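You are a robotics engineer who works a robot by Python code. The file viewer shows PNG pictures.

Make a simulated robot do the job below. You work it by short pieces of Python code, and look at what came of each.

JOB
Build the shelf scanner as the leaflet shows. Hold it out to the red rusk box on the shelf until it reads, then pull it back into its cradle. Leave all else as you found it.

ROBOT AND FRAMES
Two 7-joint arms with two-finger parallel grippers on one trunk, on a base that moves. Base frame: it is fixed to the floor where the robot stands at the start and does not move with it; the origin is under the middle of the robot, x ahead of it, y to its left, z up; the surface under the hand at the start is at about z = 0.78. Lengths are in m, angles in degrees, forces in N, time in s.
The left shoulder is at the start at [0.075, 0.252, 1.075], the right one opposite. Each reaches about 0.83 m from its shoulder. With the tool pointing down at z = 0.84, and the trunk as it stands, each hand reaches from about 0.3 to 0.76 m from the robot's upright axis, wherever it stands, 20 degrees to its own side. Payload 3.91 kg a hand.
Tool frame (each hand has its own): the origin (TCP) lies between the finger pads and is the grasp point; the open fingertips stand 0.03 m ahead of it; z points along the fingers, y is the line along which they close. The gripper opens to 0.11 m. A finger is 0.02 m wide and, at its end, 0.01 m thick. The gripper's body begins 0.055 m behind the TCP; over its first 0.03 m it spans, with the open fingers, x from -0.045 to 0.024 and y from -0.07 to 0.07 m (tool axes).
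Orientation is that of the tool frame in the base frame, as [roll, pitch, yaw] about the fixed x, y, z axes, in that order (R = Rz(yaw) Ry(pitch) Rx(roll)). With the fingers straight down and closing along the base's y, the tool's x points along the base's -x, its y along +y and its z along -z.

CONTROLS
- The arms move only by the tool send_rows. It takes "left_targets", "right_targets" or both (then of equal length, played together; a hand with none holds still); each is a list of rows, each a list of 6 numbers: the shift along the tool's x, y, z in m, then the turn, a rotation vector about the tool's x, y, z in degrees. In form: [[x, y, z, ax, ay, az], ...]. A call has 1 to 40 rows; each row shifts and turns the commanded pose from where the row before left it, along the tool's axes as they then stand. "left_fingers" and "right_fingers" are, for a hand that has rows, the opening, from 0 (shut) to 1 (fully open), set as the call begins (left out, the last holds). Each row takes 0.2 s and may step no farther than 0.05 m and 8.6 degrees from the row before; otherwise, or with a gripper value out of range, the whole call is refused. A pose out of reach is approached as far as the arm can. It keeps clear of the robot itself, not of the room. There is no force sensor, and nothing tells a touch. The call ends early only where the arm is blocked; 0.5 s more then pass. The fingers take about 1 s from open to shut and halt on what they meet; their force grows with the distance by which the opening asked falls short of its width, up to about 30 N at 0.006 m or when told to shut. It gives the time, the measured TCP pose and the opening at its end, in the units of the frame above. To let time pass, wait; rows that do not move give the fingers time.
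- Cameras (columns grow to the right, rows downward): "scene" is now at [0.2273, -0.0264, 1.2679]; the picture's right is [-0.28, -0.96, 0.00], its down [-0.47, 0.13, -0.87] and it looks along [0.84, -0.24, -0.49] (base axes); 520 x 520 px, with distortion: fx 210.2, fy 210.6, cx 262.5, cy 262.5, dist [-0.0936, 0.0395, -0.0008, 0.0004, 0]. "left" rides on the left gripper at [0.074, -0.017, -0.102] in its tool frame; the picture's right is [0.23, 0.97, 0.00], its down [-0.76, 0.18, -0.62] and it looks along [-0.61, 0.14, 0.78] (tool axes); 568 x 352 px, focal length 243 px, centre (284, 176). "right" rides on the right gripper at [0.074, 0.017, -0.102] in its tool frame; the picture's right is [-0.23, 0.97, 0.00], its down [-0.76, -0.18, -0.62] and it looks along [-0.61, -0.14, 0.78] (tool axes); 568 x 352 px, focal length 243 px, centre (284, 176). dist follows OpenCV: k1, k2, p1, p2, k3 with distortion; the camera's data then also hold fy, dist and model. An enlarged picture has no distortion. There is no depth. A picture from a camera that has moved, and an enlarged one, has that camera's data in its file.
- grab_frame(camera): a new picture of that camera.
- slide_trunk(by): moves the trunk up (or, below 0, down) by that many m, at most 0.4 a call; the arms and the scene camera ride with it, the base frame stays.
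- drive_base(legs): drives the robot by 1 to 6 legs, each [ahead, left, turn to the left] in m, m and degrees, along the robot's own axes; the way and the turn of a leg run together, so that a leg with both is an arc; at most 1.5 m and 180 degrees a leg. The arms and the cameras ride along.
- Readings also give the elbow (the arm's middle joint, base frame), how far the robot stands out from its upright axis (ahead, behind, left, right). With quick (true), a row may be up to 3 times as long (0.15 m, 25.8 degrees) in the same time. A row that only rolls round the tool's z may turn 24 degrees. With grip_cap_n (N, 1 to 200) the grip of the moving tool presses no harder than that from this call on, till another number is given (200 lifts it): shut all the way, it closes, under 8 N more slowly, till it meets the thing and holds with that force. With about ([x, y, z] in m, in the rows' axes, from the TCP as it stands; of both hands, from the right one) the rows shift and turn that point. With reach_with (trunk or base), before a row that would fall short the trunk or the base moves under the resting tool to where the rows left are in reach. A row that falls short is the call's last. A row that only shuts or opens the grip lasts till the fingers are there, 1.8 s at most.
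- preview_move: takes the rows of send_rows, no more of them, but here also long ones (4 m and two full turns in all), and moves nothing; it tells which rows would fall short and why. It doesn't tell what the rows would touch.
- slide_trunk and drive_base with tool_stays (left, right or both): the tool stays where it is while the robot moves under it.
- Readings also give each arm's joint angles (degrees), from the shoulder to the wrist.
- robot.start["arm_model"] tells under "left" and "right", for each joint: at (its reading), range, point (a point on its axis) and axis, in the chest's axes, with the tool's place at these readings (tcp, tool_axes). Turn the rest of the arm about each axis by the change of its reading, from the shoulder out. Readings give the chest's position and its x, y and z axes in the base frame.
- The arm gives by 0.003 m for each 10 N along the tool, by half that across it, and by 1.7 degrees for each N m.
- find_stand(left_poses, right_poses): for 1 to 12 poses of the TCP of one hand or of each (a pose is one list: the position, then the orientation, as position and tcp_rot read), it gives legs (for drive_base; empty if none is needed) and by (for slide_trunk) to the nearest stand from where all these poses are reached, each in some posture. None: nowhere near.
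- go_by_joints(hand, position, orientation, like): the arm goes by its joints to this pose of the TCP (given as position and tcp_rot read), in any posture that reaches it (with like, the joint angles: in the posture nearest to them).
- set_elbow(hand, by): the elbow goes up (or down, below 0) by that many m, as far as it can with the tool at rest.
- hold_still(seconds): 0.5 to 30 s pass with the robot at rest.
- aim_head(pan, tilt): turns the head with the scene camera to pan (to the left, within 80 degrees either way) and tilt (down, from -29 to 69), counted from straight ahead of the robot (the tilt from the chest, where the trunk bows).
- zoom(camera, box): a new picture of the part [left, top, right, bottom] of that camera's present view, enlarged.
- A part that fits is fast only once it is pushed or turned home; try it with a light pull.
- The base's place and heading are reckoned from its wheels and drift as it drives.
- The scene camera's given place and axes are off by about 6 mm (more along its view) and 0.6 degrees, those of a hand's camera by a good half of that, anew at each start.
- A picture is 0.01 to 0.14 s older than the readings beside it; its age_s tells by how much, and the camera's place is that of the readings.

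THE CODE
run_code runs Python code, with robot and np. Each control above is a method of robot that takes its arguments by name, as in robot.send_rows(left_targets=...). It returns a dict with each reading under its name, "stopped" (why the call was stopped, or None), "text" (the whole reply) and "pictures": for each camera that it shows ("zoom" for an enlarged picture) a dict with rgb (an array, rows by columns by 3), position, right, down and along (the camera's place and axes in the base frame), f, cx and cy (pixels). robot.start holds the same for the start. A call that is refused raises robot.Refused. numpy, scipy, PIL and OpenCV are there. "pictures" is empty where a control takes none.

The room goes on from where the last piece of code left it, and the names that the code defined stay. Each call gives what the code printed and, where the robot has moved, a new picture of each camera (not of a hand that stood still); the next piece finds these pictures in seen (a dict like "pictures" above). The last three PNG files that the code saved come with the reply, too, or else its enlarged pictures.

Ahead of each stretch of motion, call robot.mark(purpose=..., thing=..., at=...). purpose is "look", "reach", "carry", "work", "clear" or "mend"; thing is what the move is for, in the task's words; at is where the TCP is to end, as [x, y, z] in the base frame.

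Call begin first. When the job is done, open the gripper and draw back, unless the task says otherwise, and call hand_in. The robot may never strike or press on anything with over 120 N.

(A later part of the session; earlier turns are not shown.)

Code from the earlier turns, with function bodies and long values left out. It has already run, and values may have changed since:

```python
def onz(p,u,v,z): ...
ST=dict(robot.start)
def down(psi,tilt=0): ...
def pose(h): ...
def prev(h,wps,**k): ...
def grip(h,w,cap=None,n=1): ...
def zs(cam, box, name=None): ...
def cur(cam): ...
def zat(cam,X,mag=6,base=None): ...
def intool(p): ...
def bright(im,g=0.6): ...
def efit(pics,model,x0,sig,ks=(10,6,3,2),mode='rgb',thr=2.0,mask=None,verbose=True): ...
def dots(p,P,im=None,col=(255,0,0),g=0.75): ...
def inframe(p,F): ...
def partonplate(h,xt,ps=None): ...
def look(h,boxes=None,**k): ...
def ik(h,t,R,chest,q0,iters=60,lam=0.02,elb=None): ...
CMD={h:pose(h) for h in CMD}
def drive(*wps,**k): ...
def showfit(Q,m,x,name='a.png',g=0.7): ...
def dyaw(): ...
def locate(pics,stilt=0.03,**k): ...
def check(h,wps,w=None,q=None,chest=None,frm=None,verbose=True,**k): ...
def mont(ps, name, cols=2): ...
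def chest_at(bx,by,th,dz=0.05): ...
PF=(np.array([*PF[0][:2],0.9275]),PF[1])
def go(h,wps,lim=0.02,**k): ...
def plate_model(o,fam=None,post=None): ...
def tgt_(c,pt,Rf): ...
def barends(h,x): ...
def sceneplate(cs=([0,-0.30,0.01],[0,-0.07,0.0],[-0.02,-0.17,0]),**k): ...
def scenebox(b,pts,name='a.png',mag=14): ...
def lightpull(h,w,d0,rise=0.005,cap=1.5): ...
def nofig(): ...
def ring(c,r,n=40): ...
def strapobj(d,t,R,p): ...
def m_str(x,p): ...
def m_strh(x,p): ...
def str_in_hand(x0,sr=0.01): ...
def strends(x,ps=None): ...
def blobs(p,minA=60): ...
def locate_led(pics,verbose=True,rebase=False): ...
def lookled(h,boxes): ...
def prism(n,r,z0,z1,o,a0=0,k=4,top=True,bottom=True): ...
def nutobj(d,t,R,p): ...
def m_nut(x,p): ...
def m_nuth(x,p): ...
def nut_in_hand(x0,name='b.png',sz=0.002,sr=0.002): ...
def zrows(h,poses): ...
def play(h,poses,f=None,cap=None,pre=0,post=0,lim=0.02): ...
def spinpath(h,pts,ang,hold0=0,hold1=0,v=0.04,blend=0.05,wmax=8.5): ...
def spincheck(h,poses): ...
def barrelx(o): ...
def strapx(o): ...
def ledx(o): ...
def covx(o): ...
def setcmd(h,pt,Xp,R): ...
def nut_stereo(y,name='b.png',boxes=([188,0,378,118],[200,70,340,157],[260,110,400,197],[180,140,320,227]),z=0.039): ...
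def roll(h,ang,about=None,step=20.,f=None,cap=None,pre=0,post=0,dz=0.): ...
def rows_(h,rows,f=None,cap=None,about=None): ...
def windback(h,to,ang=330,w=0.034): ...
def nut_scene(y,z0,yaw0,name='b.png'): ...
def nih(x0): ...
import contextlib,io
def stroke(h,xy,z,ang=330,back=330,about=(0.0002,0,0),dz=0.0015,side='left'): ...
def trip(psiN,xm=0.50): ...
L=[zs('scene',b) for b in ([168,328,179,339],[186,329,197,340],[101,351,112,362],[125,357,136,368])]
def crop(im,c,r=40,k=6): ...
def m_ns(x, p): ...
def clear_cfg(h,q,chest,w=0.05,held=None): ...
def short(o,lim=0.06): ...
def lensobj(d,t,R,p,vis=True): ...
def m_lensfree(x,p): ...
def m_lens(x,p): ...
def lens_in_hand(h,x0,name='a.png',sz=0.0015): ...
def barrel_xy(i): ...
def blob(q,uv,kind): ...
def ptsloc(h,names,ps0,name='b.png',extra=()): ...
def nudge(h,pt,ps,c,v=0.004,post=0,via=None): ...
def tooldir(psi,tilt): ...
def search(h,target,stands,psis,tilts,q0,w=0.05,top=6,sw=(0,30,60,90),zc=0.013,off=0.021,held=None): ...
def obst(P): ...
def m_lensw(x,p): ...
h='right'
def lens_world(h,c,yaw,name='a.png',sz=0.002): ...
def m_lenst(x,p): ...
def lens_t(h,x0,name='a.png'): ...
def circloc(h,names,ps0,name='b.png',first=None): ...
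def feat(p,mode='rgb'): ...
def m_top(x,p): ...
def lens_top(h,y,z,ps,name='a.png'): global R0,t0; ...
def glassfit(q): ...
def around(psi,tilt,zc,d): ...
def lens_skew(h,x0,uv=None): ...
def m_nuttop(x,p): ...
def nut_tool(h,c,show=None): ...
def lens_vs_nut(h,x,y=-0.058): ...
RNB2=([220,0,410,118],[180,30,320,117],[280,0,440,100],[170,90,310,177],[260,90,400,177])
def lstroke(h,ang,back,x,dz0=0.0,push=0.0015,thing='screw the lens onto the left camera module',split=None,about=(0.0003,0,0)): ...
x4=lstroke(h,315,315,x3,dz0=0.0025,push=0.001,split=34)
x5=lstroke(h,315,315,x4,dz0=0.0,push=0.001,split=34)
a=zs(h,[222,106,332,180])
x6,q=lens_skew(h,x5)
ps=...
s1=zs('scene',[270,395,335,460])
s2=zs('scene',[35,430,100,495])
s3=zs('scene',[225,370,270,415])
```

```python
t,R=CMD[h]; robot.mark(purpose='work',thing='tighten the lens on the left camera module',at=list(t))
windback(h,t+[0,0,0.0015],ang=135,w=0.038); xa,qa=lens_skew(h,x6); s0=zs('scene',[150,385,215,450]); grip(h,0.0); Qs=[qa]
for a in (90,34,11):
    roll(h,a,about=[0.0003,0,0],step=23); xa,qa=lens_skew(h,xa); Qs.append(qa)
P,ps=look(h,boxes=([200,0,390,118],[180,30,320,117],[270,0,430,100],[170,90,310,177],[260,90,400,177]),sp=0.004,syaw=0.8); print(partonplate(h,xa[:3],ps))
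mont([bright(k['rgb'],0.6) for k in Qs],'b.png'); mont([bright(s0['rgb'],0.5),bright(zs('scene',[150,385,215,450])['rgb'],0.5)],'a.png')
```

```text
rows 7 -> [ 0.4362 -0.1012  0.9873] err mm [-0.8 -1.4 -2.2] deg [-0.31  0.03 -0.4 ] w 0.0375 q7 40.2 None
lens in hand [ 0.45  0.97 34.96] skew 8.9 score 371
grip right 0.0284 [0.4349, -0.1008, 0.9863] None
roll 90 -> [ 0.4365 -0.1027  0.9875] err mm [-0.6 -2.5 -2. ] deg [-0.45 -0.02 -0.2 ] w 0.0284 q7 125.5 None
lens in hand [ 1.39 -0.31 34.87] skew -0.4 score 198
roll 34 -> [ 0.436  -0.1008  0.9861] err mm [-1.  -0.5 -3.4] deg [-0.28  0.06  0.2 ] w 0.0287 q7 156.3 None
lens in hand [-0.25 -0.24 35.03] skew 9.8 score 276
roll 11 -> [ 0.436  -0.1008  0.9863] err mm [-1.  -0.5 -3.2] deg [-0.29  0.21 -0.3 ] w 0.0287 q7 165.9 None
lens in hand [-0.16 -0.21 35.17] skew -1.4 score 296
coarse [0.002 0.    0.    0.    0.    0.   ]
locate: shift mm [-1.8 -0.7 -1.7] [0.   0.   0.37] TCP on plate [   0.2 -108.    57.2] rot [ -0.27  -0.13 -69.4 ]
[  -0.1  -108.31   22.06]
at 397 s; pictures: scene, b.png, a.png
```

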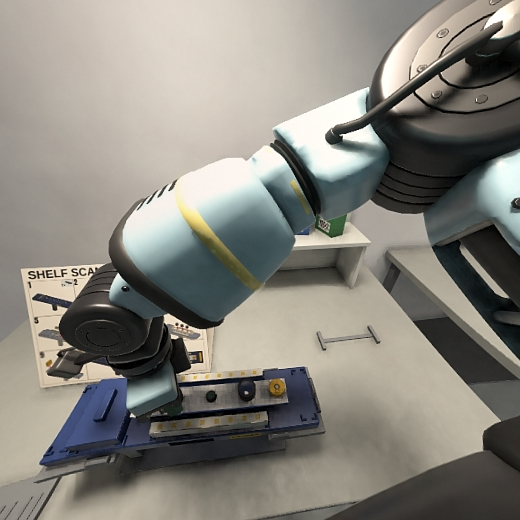

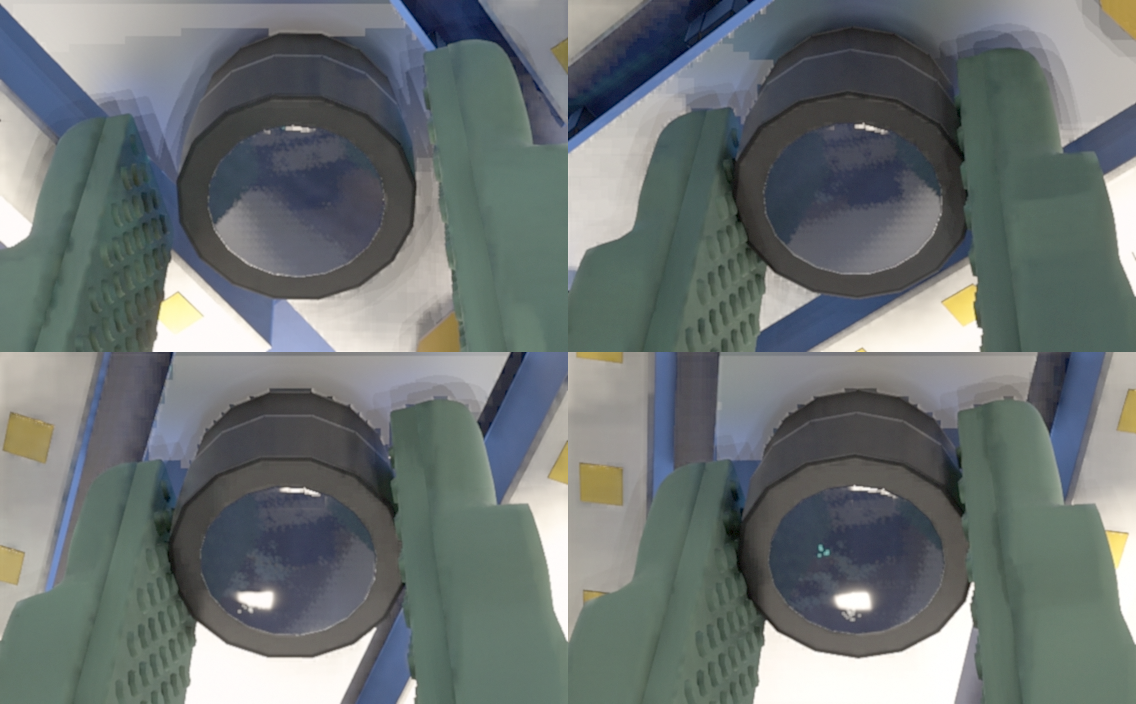

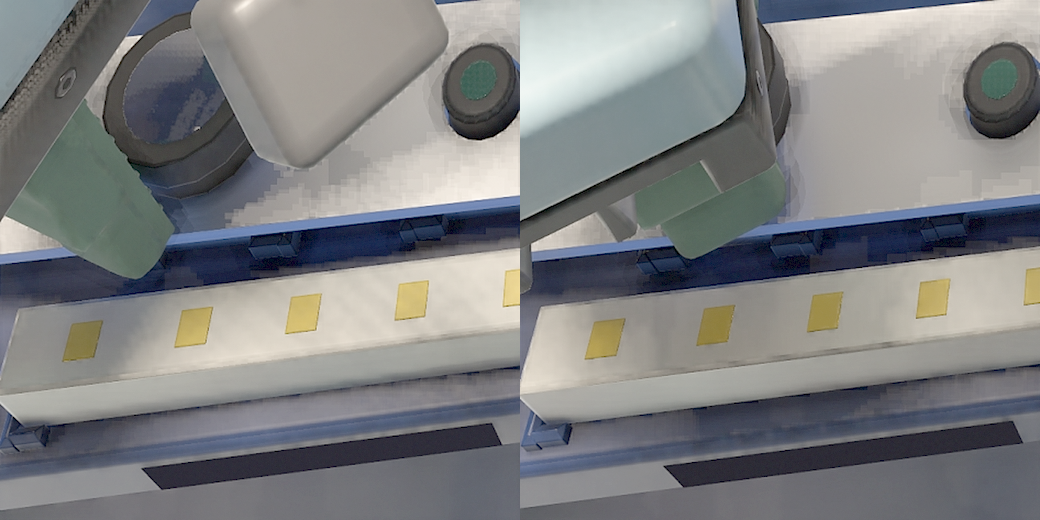

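```python
t,R=CMD[h]; t2=t+PF[1]@[0,-0.1203,0.002]; print(t,t2)
robot.mark(purpose='reach',thing='first lens on the right camera module',at=list(t2))
grip(h,0.040)
poses=spinpath(h,[t+[0,0,0.032],t2+[0,0,0.030],t2+[0,0,0.022]],75,hold0=1,hold1=0,v=0.02,blend=0.012,wmax=8.4)
spincheck(h,poses); play(h,poses); roll(h,-240,step=23.9)
print(ST['right_joint angles'],ST['right_elbow'])
q=intool(zs(h,[222,85,332,159])); c=onz(q,*blob(q,(284,176),'blue')[0],0.036); print(c)
x=efit([q],m_lens,[c[0],c[1],0.056,0,0,0],[.002,.001,.003,.2,.002,.002],ks=(12,8,4,2),thr=1.0); showfit([q],m_lens,x,'a.png',g=0.6)
```

```text
[ 0.437  -0.1003  0.9895] [ 0.4378 -0.2206  0.9915]
grip right 0.0394 [0.4362, -0.1007, 0.9864] None
11 rows [ 149.   18. -109.  122.  113.  -68.   97.] 0.0 {'leaf': 0.173, 'wall': 0.489, 'shelf': 0.325, 'boxes': 0.382, 'scanner': 0.0, 'table': 0.186}
play 11 rows -> [ 0.4343 -0.2219  1.0128] err mm [-3.5 -1.3 -0.7] deg [-0.7  -0.07 -0.5 ] w 0.0394 q7 98.2
roll -240 -> [ 0.4363 -0.221   1.0107] err mm [-1.5 -0.4 -2.8] deg [-0.4  -0.15 -0.7 ] w 0.0394 q7 -134.9 None
[126.3, 21.0, -89.0, 121.7, 100.5, -89.3, -134.9] [0.5143, -0.5177, 1.203]
[ 0.0013 -0.0004  0.036 ]
efit n 105 med px 0.40 x [ 0.0001 -0.0005  0.0575 -0.0061  0.0011  0.0013]
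at 404 s; pictures: scene, right, a.png
```

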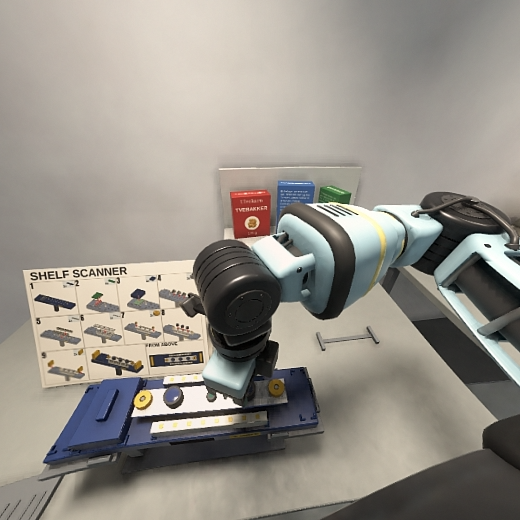

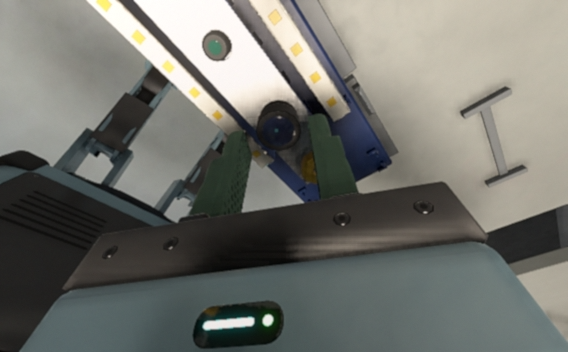

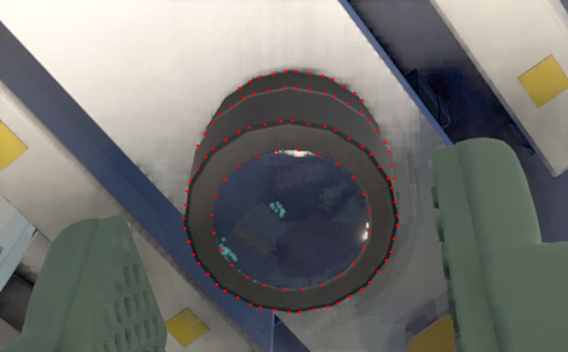

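```python
TH2='screw the lens onto the right camera module'
rows_(h,[[0.0003,0,0.0075,0,0,-7.5]]*3)
robot.mark(purpose='work',thing=TH2,at=list(CMD[h][0]))
x,q=lens_skew(h,[0,0,0.035,0,0,0]); grip(h,0.0)
roll(h,315,about=[0.0003,0,0],step=23.9,dz=0.001); x,q=lens_skew(h,x)
x=lstroke(h,315,315,x,dz0=0.0,push=0.001,thing=TH2,split=34)
```

```text
rows 3 -> [ 0.4359 -0.2203  0.9901] err mm [-2.2 -0.5 -0.9] deg [-0.4   0.11 -0.7 ] w 0.0394 q7 -156.6 None
lens in hand [-0.75 -0.05 36.23] skew -0.3 score 184
grip right 0.0284 [0.4359, -0.2203, 0.9901] None
roll 315 -> [ 0.436  -0.2213  0.989 ] err mm [-2.3 -1.6 -1. ] deg [-0.14  0.15 -0.9 ] w 0.0284 q7 152.7 None
lens in hand [-0.8  -0.23 35.54] skew 0.1 score 203
rows 15 -> [ 0.4353 -0.2205  0.9887] err mm [-3.  -0.8 -1.3] deg [-0.3  -0.09 -0.4 ] w 0.0374 q7 -156.9 None
lens in hand [-0.64 -0.36 34.94] skew 0.1 score 194
grip right 0.0283 [0.4352, -0.2205, 0.9886] None
roll 281 -> [ 0.4361 -0.2209  0.9871] err mm [-2.5 -1.5 -1.9] deg [-0.05  0.22 -0.6 ] w 0.0283 q7 120.2 None
lens in hand [-0.9  -0.26 34.57] skew -0.5 score 173
roll 34 -> [ 0.4362 -0.2208  0.9871] err mm [-2.3 -1.2 -1.9] deg [ 0.    0.14 -0.9 ] w 0.0283 q7 153.3 None
lens in hand [-0.6  -0.22 34.21] skew 0.7 score 141
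at 417 s; pictures: scene, right, b.png
```

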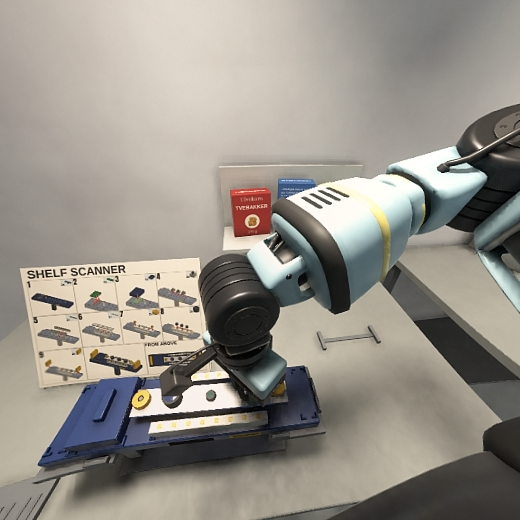

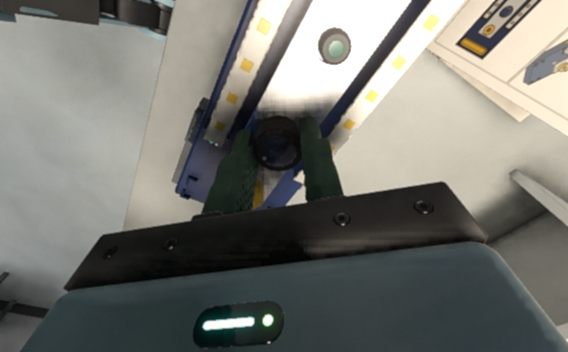

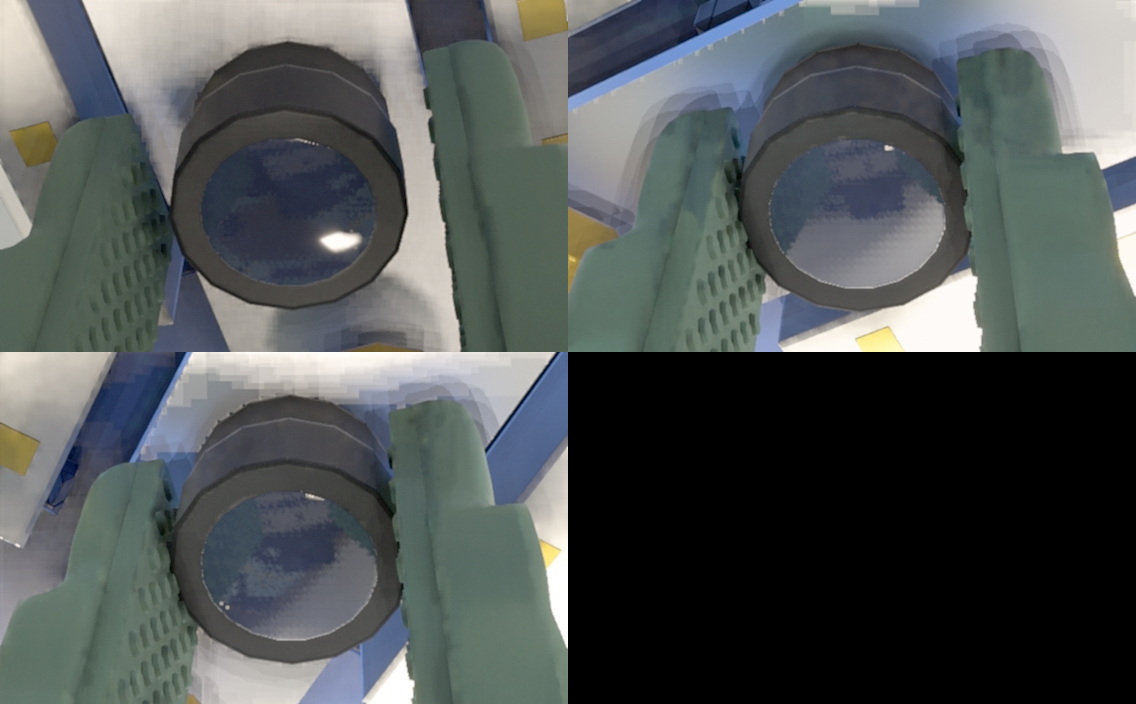

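```python
def laststroke(h,x,parts,thing,dz0=0.0005,push=0.0005,about=(0.0003,0,0)):
    t,R=CMD[h]; robot.mark(purpose='work',thing=thing,at=list(t))
    windback(h,t+[0,0,dz0],ang=sum(parts),w=0.038); xa,qa=lens_skew(h,x); grip(h,0.0); Qs=[qa]
    for i,a in enumerate(parts):
        roll(h,a,about=list(about),step=23.9,dz=push if i==0 else 0); xa,qa=lens_skew(h,xa); Qs.append(qa)
    mont([bright(k['rgb'],0.6) for k in Qs],'b.png'); return xa
x=laststroke(h,x,(281,34),TH2)
```

```text
rows 15 -> [ 0.4362 -0.2205  0.9874] err mm [-2.3 -0.9 -2.1] deg [-0.51 -0.19 -0.3 ] w 0.0377 q7 -157.0 None
lens in hand [-0.66 -0.19 34.91] skew -1.9 score 181
grip right 0.0284 [0.436, -0.2199, 0.9873] None
roll 281 -> [ 0.4376 -0.2217  0.9862] err mm [-1.2 -2.3 -2.8] deg [-0.37  0.18  0.  ] w 0.0285 q7 119.5 None
lens in hand [ 1.38 -0.17 34.69] skew 0.3 score 232
roll 34 -> [ 0.4358 -0.2212  0.9869] err mm [-2.9 -1.7 -2.1] deg [-0.49  0.23 -0.4 ] w 0.0286 q7 152.8 None
lens in hand [ 0.66 -0.15 34.91] skew 8.3 score 208
at 425 s; pictures: scene, b.png
```

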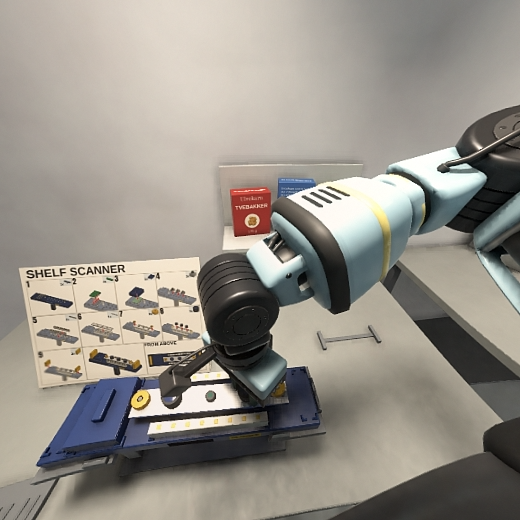

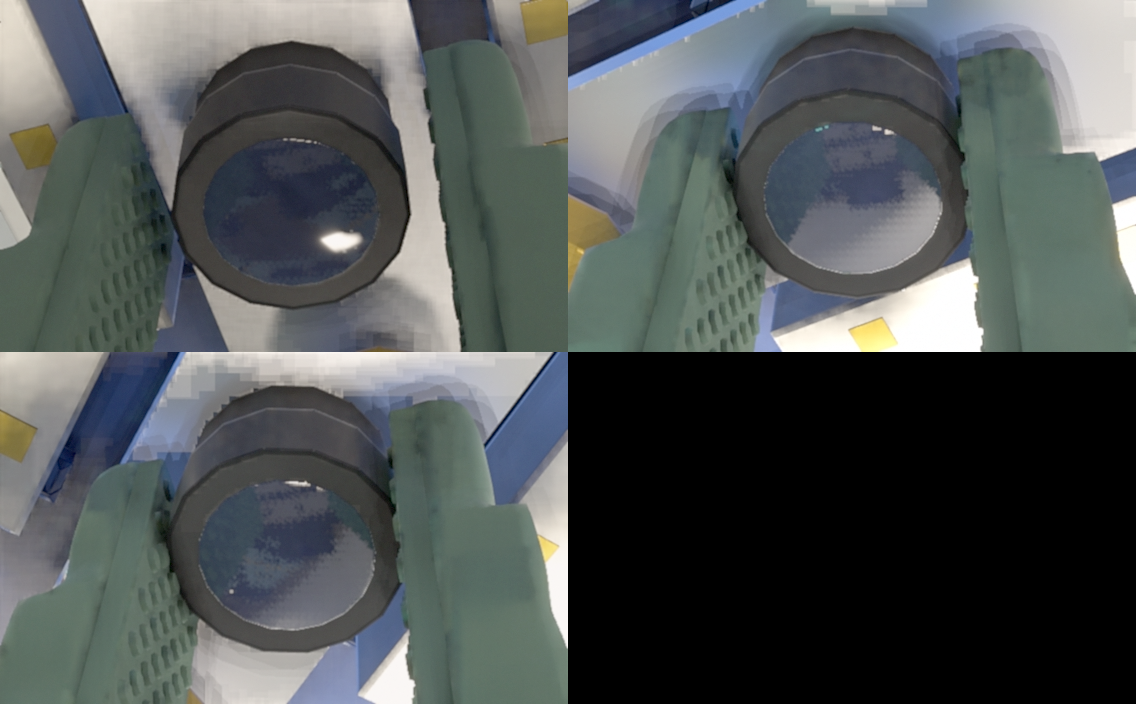

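```python
x=laststroke(h,x,(79,34),'tighten the lens on the right camera module',dz0=0.0,push=0.0)
```

```text
rows 6 -> [ 0.4363 -0.221   0.987 ] err mm [-2.4 -1.5 -2. ] deg [-0.5   0.11 -0.6 ] w 0.0374 q7 43.0 None
lens in hand [ 0.13  0.58 35.44] skew 8.1 score 309
grip right 0.0285 [0.4366, -0.2198, 0.9855] None
roll 79 -> [ 0.4367 -0.2203  0.9868] err mm [-2.2 -0.4 -2.2] deg [-0.43 -0.11 -0.5 ] w 0.0285 q7 120.0 None
lens in hand [ 1.42 -0.07 34.72] skew 10.6 score 137
roll 34 -> [ 0.4364 -0.2208  0.9863] err mm [-2.4 -0.8 -2.7] deg [-0.34  0.36 -0.3 ] w 0.0287 q7 152.5 None
lens in hand [ 0.1  -0.11 35.29] skew -2.9 score 178
at 430 s; pictures: scene, b.png
```

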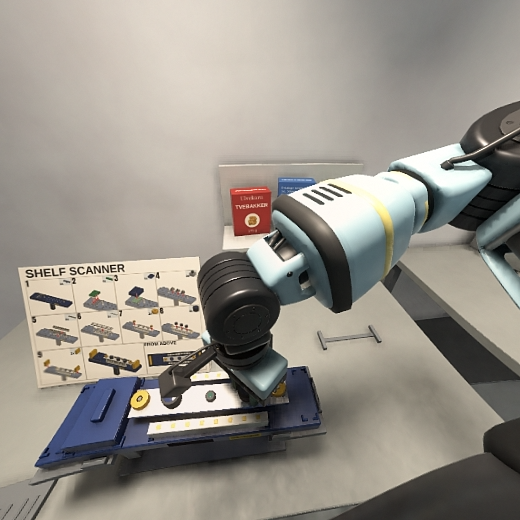

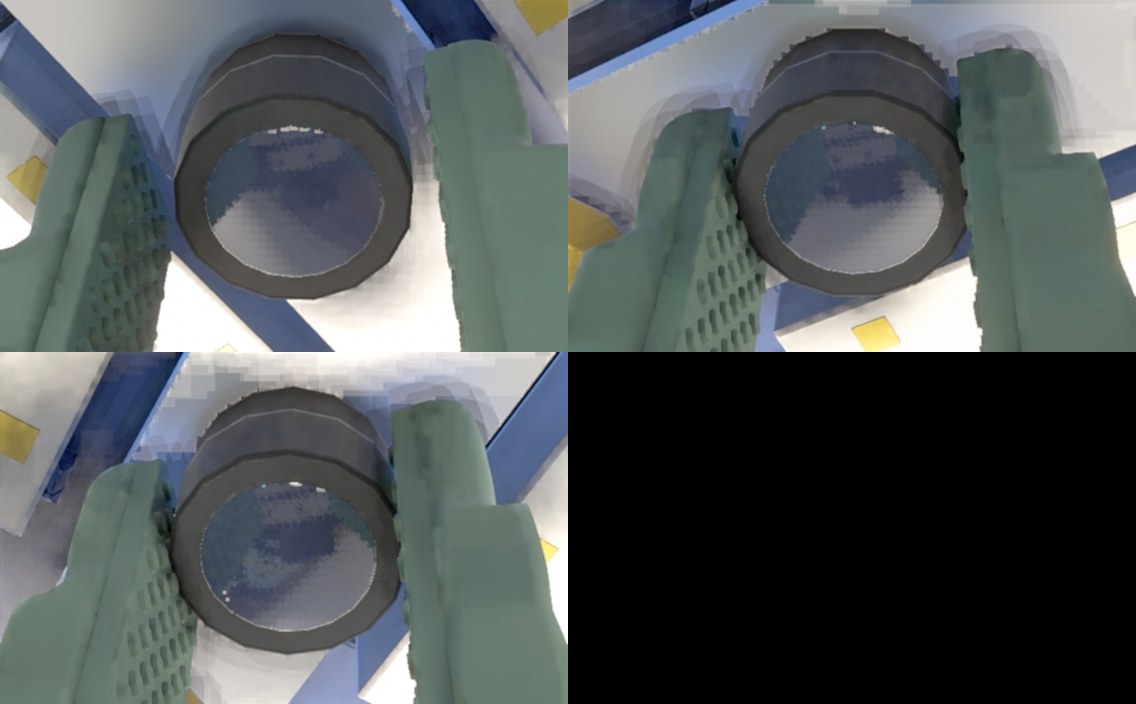

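```python
LB0=np.array([0.887,0.255,0.7785]); BB0=np.array([0.950,0.292,0.7785])
qL=np.array([120,60,-95,70,95,-85,0.])
def tst(h,st,items,q0):
    ch=chest_at(*st); print('stand',st)
    for nm,(t,R,w) in items.items():
        q,e,pts=ik(h,np.array(t),R,ch,q0,iters=100); print('  %-7s e%.3f'%(nm,e),q.round().astype(int),'elb',pts[3].round(2),short(clear_cfg(h,q,ch,w),0.05))
def bump_tcp(c,psi,tilt,zc=0.036,d=0.018): R=down(psi,tilt); return (np.array(c)+[0,0,zc]-R@[0,0,d],R,0.1)
SR_=PF[0]+PF[1]@[0,-0.3271,0]; SL_=PF[0]+PF[1]@[0,0.0551,0]
items={'LB':(LB0+[0,0,0.034],down(-20),0.045),'bar1':(PF[0]+PF[1]@[0,-0.168,0.06],down(20),0.04),'BB20':bump_tcp(BB0,13,-20),'BB30':bump_tcp(BB0,13,-30),'R20':bump_tcp(SR_,-90,-20),'R30':bump_tcp(SR_,-90,-30),'L20':bump_tcp(SL_,-90,-20)}
for st in [(0.175,0.2,-30,0.05),(0.19,0.17,-30,0.05),(0.2,0.17,-35,0.05),(0.2,0.14,-30,0.08),(0.2,0.2,-30,0.03)]: tst('left',st,items,qL)
mont([zs('left',[370,190,450,250])],'a.png')
```

```text
stand (0.175, 0.2, -30, 0.05)
  LB      e0.000 [ 109   48 -100   68   91  -73   31] elb [0.68 0.46 1.09] 
  bar1    e0.000 [126 -18 -92  71  99 -89 138] elb [0.55 0.12 1.18] hand-scanner 0.000
  BB20    e0.000 [ 111   52 -102   73   72  -65   71] elb [0.67 0.48 1.1 ] hand-wall 0.021, arm-wall 0.042, wrist-wall 0.045
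  BB30    e0.000 [ 110   54 -103   81   57  -63   83] elb [0.67 0.5  1.1 ] hand-wall 0.019, arm-leaf 0.044
  R20     e0.093 [ 126  -22 -100   56   95  -61   25] elb [0.53 0.11 1.17] hand-scanner 0.000
  R30     e0.059 [112 -22 -81  58  68 -67  25] elb [0.54 0.11 1.11] hand-scanner 0.000
  L20     e0.000 [125  23 -91 142  79 -75  62] elb [0.68 0.32 1.18] hand-scanner 0.000
stand (0.19, 0.17, -30, 0.05)
  LB      e0.000 [ 109   54 -101   75   90  -72   32] elb [0.68 0.47 1.1 ] 
  bar1    e0.000 [126 -14 -91  81 100 -88 145] elb [0.59 0.11 1.18] hand-scanner 0.000
  BB20    e0.000 [ 111   58 -102   79   70  -65   72] elb [0.68 0.49 1.11] hand-wall 0.021, arm-wall 0.042, wrist-wall 0.045
  BB30    e0.000 [ 109   60 -103   87   55  -63   84] elb [0.67 0.5  1.1 ] hand-wall 0.019, arm-leaf 0.045
  R20     e0.066 [115 -22 -82  60  75 -75  27] elb [0.55 0.08 1.13] hand-scanner 0.000
  R30     e0.016 [117 -22 -88  64  75 -65  31] elb [0.55 0.08 1.14] hand-scanner 0.000
  L20     e0.030 [132  22 -95 143  84 -71  64] elb [0.69 0.29 1.22] hand-scanner 0.000
stand (0.2, 0.17, -35, 0.05)
  LB      e0.000 [ 109   64 -101   84   88  -71   36] elb [0.7  0.48 1.1 ] 
  bar1    e0.000 [126  -9 -92  87 100 -87 151] elb [0.61 0.09 1.19] hand-scanner 0.000
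  BB20    e0.000 [ 110   68 -103   87   68  -65   76] elb [0.69 0.5  1.11] hand-wall 0.021, arm-wall 0.042, wrist-wall 0.045
  BB30    e0.000 [ 109   69 -104   94   53  -64   87] elb [0.68 0.51 1.11] hand-wall 0.019
  R20     e0.022 [115 -22 -82  59  75 -78  28] elb [0.55 0.05 1.13] hand-scanner 0.000
  R30     e0.000 [120 -18 -92  70  77 -63  37] elb [0.57 0.06 1.15] hand-scanner 0.000
  L20     e0.054 [134  21 -95 143  87 -71  68] elb [0.7  0.24 1.23] hand-scanner 0.000
stand (0.2, 0.14, -30, 0.08)
  LB      e0.000 [ 102   55 -103   74   90  -68   29] elb [0.68 0.45 1.12] arm-leaf 0.049
  bar1    e0.000 [119 -10 -94  89  97 -85 149] elb [0.6 0.1 1.2] hand-scanner 0.000
  BB20    e0.000 [ 104   59 -105   77   70  -59   71] elb [0.67 0.47 1.13] hand-wall 0.021, arm-wall 0.042, wrist-wall 0.045
  BB30    e0.000 [ 103   61 -106   85   54  -58   85] elb [0.67 0.48 1.12] hand-wall 0.019, arm-leaf 0.039
  R20     e0.033 [110 -22 -87  62  76 -73  28] elb [0.55 0.05 1.15] hand-scanner 0.000
  R30     e0.000 [114 -19 -95  72  75 -60  36] elb [0.56 0.06 1.17] hand-scanner 0.000
  L20     e0.057 [123  23 -99 143  80 -71  62] elb [0.69 0.26 1.22] hand-scanner 0.000
stand (0.2, 0.2, -30, 0.03)
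  LB      e0.000 [ 112   53 -100   80   89  -75   37] elb [0.7  0.49 1.08] 
  bar1    e0.000 [130 -20 -90  72 101 -90 142] elb [0.57 0.11 1.17] hand-scanner 0.000
  BB20    e0.000 [ 114   57 -101   83   69  -69   76] elb [0.69 0.51 1.09] hand-wall 0.021, arm-wall 0.042, wrist-wall 0.045
  BB30    e0.000 [ 113   58 -102   91   55  -68   87] elb [0.69 0.52 1.09] hand-wall 0.019
  R20     e0.104 [128 -22 -94  59  91 -63  30] elb [0.56 0.11 1.16] hand-scanner 0.000
  R30     e0.069 [ 130  -22 -100   63   90  -54   34] elb [0.56 0.11 1.17] hand-scanner 0.000
  L20     e0.001 [136  18 -91 143  84 -71  69] elb [0.69 0.29 1.21] hand-scanner 0.000
at 430 s; pictures: a.png
```

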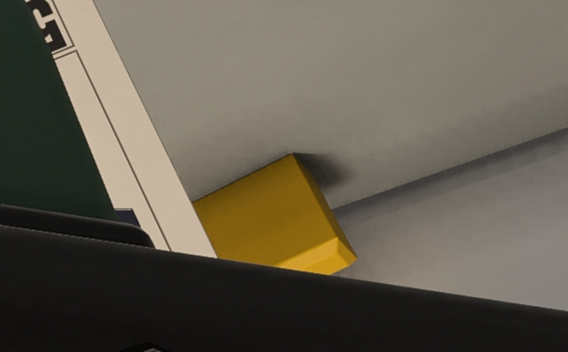

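```python
items2={k:items[k] for k in ('LB','bar1','BB30','R30')}; items2['R30hi']=(items['R30'][0]+[0,0,0.06],items['R30'][1],0.09)
for st in [(0.2,0.14,-33,0.05),(0.195,0.12,-33,0.05),(0.195,0.10,-30,0.05)]: tst('left',st,items2,qL)
HD=PF[0]+PF[1]@[0,-0.136,-0.055]
itR={'handle':(HD,down(180,90),0.05),'handle80':(HD,down(180,80),0.05),'lift':(HD+[0,0,0.16],down(180,90),0.03),'scan':(np.array([0.70,-0.27,1.08]),down(180,0),0.03)}
itL={'BA':(np.array([0.358,0.44,0.83]),down(28),0.05),'L':(SL_+[0,0,0.055],down(0),0.03)}
for st in [(0.1,0.1,0,0.05),(0.08,0.05,0,0.05),(0.08,0.05,-10,0.05),(0.06,0.0,0,0.05),(0.1,0.0,-15,0.05),(0.06,0.05,10,0.05)]:
    tst('right',st,itR,np.array([40,50,-60,125,0,-40,-90.])); tst('left',st,itL,qL)
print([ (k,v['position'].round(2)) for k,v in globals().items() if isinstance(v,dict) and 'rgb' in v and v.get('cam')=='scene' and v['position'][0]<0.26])
mont([np.zeros((8,8,3),np.uint8)],'a.png')
```

```text
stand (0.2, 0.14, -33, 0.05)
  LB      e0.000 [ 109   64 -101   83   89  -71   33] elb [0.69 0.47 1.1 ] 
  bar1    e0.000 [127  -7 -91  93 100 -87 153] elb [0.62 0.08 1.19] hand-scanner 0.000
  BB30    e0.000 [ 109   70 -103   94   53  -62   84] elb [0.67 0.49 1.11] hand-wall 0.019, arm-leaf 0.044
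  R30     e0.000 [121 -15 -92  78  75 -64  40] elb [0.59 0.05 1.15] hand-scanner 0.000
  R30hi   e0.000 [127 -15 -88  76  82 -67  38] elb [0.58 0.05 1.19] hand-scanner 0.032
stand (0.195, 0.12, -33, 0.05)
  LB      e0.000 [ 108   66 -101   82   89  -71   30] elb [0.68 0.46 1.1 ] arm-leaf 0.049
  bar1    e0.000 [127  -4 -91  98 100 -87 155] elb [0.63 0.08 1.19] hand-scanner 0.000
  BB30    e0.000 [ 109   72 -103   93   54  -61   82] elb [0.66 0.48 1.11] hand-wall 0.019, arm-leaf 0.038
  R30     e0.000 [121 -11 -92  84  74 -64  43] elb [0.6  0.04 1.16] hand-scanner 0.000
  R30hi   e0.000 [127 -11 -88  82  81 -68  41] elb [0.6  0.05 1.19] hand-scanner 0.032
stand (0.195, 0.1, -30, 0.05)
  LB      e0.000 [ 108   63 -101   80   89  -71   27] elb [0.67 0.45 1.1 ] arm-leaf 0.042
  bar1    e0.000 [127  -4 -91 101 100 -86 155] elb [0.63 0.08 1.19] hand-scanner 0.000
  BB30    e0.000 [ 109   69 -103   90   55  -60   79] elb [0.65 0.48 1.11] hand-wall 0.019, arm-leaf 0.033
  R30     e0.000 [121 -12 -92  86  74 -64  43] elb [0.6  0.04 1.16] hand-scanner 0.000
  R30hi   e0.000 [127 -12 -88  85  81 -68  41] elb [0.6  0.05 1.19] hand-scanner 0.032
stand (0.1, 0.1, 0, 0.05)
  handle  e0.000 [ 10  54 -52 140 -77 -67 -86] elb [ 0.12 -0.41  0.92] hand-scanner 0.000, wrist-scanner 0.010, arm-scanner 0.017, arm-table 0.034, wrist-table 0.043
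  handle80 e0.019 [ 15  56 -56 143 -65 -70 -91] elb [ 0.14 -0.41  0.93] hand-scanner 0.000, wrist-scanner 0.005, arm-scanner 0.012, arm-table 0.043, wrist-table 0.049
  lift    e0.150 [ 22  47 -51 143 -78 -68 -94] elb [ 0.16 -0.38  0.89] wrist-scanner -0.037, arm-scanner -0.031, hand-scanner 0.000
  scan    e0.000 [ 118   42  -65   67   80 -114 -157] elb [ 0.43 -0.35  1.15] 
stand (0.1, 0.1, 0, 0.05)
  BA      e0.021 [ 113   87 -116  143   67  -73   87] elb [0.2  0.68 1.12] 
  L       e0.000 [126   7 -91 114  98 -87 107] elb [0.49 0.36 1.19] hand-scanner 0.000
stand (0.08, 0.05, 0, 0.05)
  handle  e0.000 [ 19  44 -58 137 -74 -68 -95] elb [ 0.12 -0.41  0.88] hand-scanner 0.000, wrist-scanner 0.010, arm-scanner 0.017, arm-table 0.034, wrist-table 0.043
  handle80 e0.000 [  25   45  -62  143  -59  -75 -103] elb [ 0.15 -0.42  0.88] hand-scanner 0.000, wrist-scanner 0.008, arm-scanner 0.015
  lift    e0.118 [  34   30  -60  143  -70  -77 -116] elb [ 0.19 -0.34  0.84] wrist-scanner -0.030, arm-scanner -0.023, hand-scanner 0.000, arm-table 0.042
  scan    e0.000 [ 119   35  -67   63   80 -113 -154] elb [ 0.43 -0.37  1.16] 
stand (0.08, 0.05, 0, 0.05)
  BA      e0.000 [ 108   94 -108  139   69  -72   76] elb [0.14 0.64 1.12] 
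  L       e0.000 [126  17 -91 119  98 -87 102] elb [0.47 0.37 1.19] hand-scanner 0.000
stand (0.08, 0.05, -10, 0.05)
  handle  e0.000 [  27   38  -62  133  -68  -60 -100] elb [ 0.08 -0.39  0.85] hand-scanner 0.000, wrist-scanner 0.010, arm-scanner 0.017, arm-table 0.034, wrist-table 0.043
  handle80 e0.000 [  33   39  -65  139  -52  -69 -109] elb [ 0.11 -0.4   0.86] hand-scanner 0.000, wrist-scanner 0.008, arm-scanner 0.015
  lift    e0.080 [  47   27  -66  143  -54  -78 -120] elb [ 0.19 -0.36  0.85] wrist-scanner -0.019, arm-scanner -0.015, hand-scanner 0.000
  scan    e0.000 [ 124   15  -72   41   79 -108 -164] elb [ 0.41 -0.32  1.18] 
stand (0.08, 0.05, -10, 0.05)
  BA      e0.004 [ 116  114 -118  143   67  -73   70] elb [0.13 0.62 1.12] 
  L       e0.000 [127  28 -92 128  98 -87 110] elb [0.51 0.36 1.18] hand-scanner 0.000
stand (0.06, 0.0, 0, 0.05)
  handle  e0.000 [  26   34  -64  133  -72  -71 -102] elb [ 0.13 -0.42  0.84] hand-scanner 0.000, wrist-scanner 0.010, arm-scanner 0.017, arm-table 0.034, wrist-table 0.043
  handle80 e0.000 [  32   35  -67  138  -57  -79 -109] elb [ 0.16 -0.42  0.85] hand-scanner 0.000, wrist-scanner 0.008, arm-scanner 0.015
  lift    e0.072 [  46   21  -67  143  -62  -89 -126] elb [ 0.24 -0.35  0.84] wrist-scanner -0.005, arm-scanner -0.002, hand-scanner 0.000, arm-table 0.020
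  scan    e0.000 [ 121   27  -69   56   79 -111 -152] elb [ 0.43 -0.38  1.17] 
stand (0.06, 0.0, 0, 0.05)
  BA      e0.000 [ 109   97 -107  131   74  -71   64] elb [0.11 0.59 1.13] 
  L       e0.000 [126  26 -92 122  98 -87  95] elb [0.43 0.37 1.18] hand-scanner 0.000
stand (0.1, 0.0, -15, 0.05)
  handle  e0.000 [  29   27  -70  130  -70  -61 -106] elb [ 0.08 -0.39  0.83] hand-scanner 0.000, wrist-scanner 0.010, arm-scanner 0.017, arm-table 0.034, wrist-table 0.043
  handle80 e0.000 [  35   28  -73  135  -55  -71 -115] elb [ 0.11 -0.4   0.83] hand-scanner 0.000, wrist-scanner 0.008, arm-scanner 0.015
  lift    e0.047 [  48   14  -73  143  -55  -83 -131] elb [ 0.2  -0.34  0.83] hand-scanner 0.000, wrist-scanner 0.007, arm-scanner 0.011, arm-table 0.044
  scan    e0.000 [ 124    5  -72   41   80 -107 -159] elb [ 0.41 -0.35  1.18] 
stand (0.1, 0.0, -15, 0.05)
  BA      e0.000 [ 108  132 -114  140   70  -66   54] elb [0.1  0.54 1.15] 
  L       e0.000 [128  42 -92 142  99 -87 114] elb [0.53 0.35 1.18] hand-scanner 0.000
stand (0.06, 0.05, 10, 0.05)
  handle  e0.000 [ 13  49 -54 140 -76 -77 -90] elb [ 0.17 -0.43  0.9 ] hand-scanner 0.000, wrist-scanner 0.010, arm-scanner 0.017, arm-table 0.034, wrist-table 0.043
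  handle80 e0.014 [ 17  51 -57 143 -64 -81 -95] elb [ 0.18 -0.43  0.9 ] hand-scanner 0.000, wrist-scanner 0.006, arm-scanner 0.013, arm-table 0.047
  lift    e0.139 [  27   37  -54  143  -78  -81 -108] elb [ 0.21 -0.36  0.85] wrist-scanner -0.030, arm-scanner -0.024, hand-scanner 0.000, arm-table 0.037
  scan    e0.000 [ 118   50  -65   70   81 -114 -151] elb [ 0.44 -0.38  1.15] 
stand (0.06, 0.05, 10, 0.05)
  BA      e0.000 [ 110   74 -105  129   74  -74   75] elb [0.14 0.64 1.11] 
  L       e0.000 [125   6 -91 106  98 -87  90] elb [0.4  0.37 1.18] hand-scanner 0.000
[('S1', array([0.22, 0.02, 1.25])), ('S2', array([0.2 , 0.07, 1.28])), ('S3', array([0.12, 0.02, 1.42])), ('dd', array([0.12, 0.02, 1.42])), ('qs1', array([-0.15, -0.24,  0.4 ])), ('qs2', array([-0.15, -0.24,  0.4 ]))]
at 430 s; pictures: a.png
```

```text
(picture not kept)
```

```python
t,R=CMD[h]
wr=[(t+[0,0,0.04],R),(np.array([0.47,-0.40,1.04]),down(-20)),(np.array([0.47,-0.58,1.04]),down(25)),(np.array([0.42,-0.68,1.04]),down(55))]
check(h,wr,w=0.04,blend=0.04); r=prev(h,wr,frm=CMD[h],v=0.04,blend=0.04)
if 'every row' in r['text']:
    robot.mark(purpose='clear',thing='lens on the right camera module',at=list(wr[-1][0]))
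    grip(h,0.040); go(h,wr,v=0.04,blend=0.04); print(ST['right_joint angles'],ST['right_elbow'])
Sa=[zat('scene',PF[0]+PF[1]@c,mag=8) for c in([0,-0.30,0.01],[0,-0.12,0.02],[-0.03,-0.05,0.01],[0,-0.21,0.01],[0,0.03,0.01])]; locate(Sa,sp=0.004,stilt=0.1,syaw=0.8)
ims=[]
for y in (-0.108,-0.228):
    q=inframe(zat('scene',PF[0]+PF[1]@[0,y,0.033],mag=13),PF); best=None
    for a in (-0.13,0,0.13):
        with contextlib.redirect_stdout(io.StringIO()) as f: x=efit([q],m_lensw,[0,y,0.024,a],[.0004,.0004,.003,.1],ks=(12,6,3,2),thr=1.0)
        s=f.getvalue().split(); sc=int(s[2])/float(s[5])
        if best is None or sc>best[0]: best=(sc,x)
    x=best[1]; print(best); M=m_lensw(x,q); ims+=[dots(q,M[0][M[2]],g=0.6),bright(q['rgb'],0.6)]
mont(ims,'a.png')
```

```text
right ik err 0.000 end q [ 142  109  -89  131  101 -114  -21] | hand-scanner 0.008
16 rows: every row is in reach
grip right 0.0395 [0.436, -0.2217, 0.9865] None
go right 16 rows -> [ 0.4128 -0.681   1.0417] err mm [-7.2 -1.   1.7] deg [-0.3   0.09 -0.7 ] w 0.0395
[136.2, 110.2, -85.7, 132.5, 100.6, -111.7, -20.7] [0.1575, -0.8135, 1.1116]
coarse [ 0.003 -0.001  0.     0.     0.     0.   ]
locate: shift mm [ 0.2 -0.3  2.9] [0.06 0.51 0.1 ] TCP on plate [-147.1 -238.8  405. ] rot [-54.57  -0.01  84.25]
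(308.8235294117647, array([ 0.0008, -0.1074,  0.0221, -0.0572]))
(263.4146341463415, array([ 0.0014, -0.228 ,  0.0208, -0.077 ]))
at 435 s; pictures: scene, right, a.png
```

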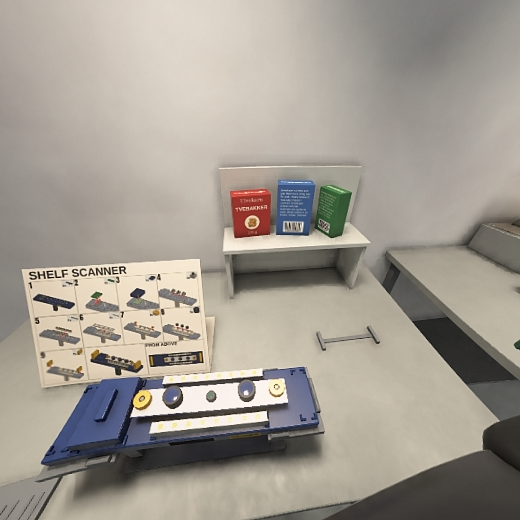

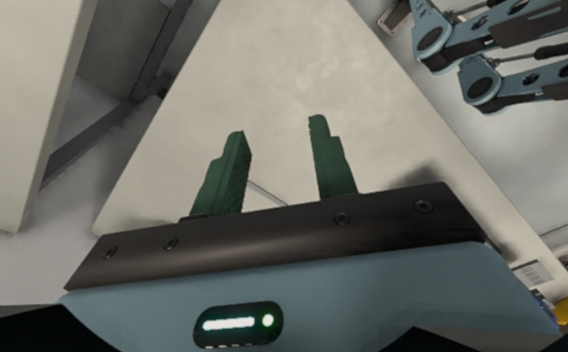

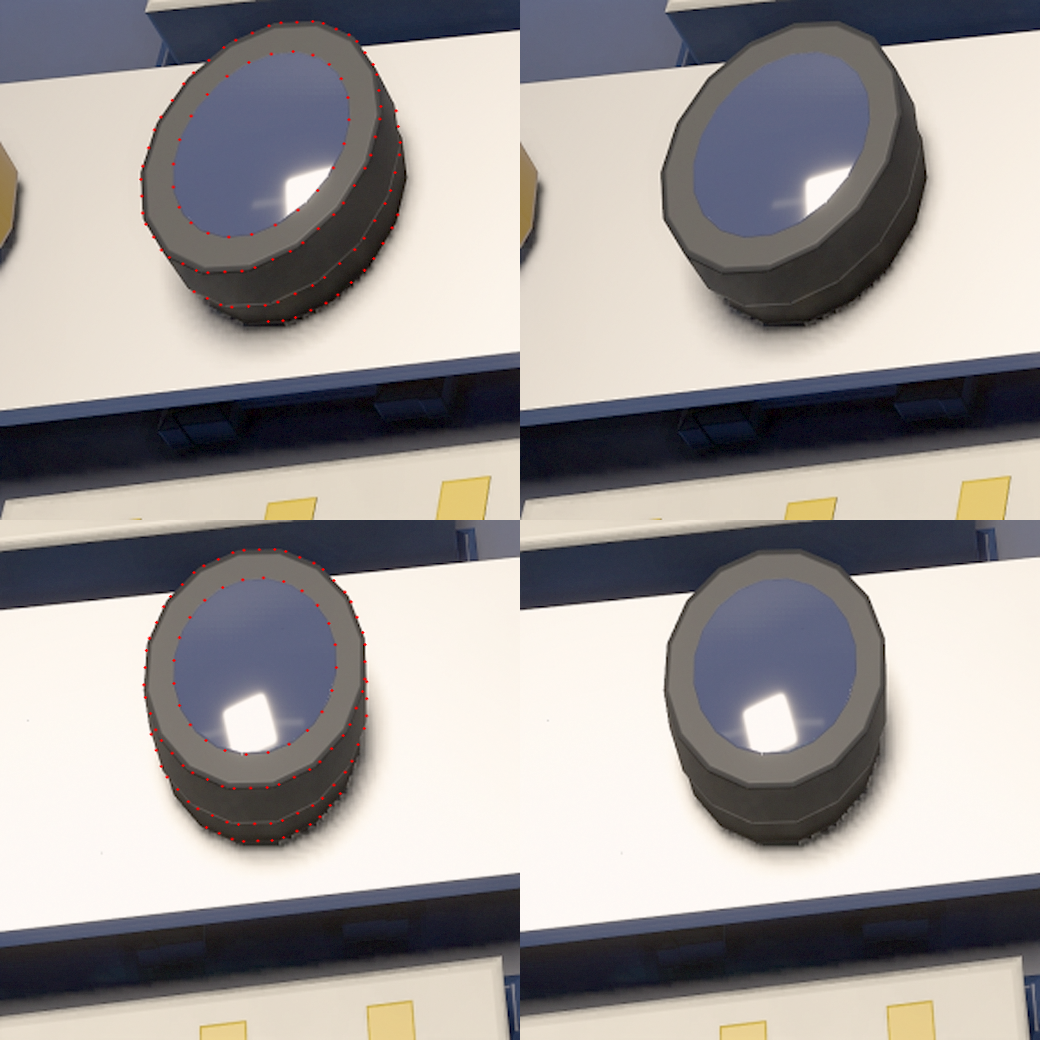

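```python
print(pose('left')[0],pose('right')[0])
robot.mark(purpose='reach',thing='lens behind the leaflet',at=[0.79,0.29,1.11])
drive((0.195,0.125,-33))
print(pose('left')[0],ST['left_tcp_rot'],ST['left_joint angles'],ST['left_elbow'],ST['head pan, tilt'])
mont([zs('left',[0,0,568,352])],'a.png')
```

```text
[0.4196 0.2706 1.1089] [ 0.4128 -0.681   1.0417]
drive [[0.037, 0.392, -42.7]] -> [0.195, 0.1101, -33.3] None []
[0.7893 0.2595 1.1099] [179.9, 0.3, 91.7] [133.9, 77.2, -82.6, 105.5, 101.0, -112.3, -24.2] [0.6395, 0.4989, 1.1777] [-15.1, 34.9]
at 439 s; pictures: scene, right, left, a.png
```

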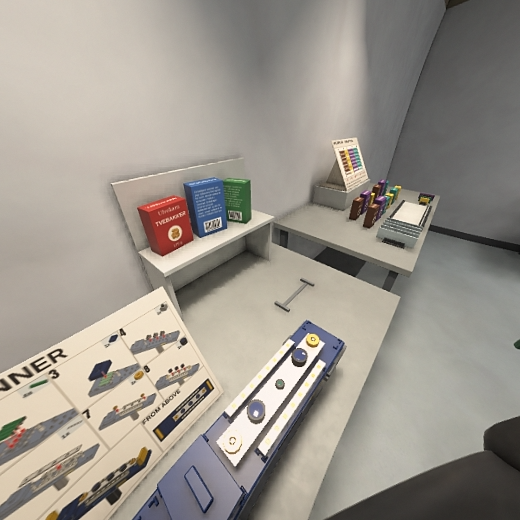

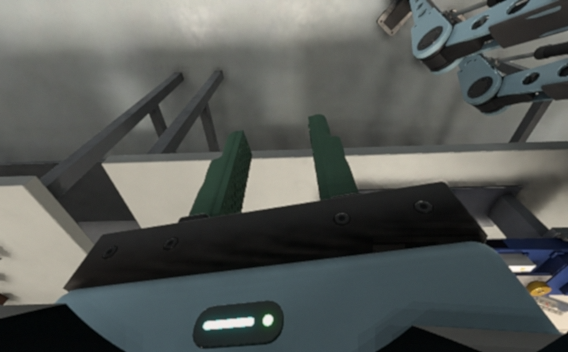

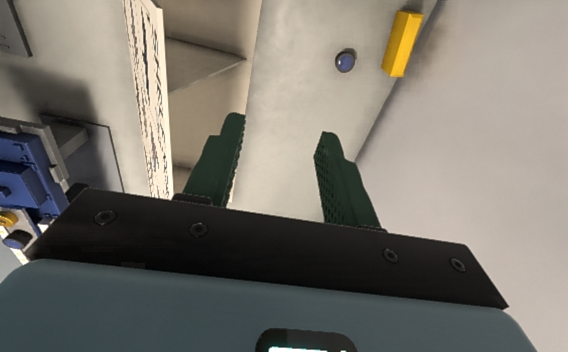

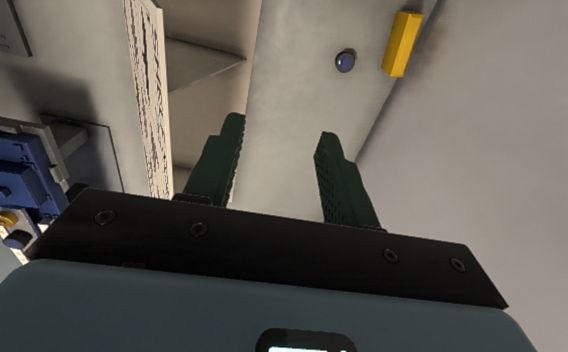

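```python
h='left'; print(PF[0]); PFold=PF
Sa=[zat('scene',PF[0]+PF[1]@c,mag=6) for c in([0,-0.30,0.01],[0,-0.12,0.02],[0,-0.02,0.01],[0,-0.21,0.01])]; locate(Sa,sp=0.006,stilt=0.1,syaw=0.8,rebase=True,show_=[0,1,2,3])
xB=lens_world(h,np.array([0.887,0.255,0.7785]),0,name='c.png')
qb=zs(h,[350,0,470,85]); f=cur(h)
print('wall line',onz(f,357,160,0.7785),onz(f,437,3,0.7785),'leaf top corner',onz(f,162,9,1.045),onz(f,172,198,1.045),'foot',onz(f,261,2,0.781),onz(f,247,110,0.781))
mont([qb],'b.png')
```

```text
[0.4321 0.0064 0.9275]
coarse [0. 0. 0. 0. 0. 0.]
plate now [0.4321 0.0064 0.9275] yaw 0.41
locate: shift mm [-0.  0.  0.] [ 0. -0. -0.] TCP on plate [-83.9 -25.4 402.1] rot [-55.07   0.01  41.21]
efit n 108 med px 0.28 x [0.8932 0.2551 0.7752 0.0791]
wall line [0.9995 0.0796 0.7785] [0.9898 0.3638 0.7785] leaf top corner [0.7063 0.302  1.045 ] [0.7085 0.1509 1.045 ] foot [0.7435 0.2996 0.781 ] [0.751  0.1325 0.781 ]
at 439 s; pictures: a.png, c.png, b.png
```

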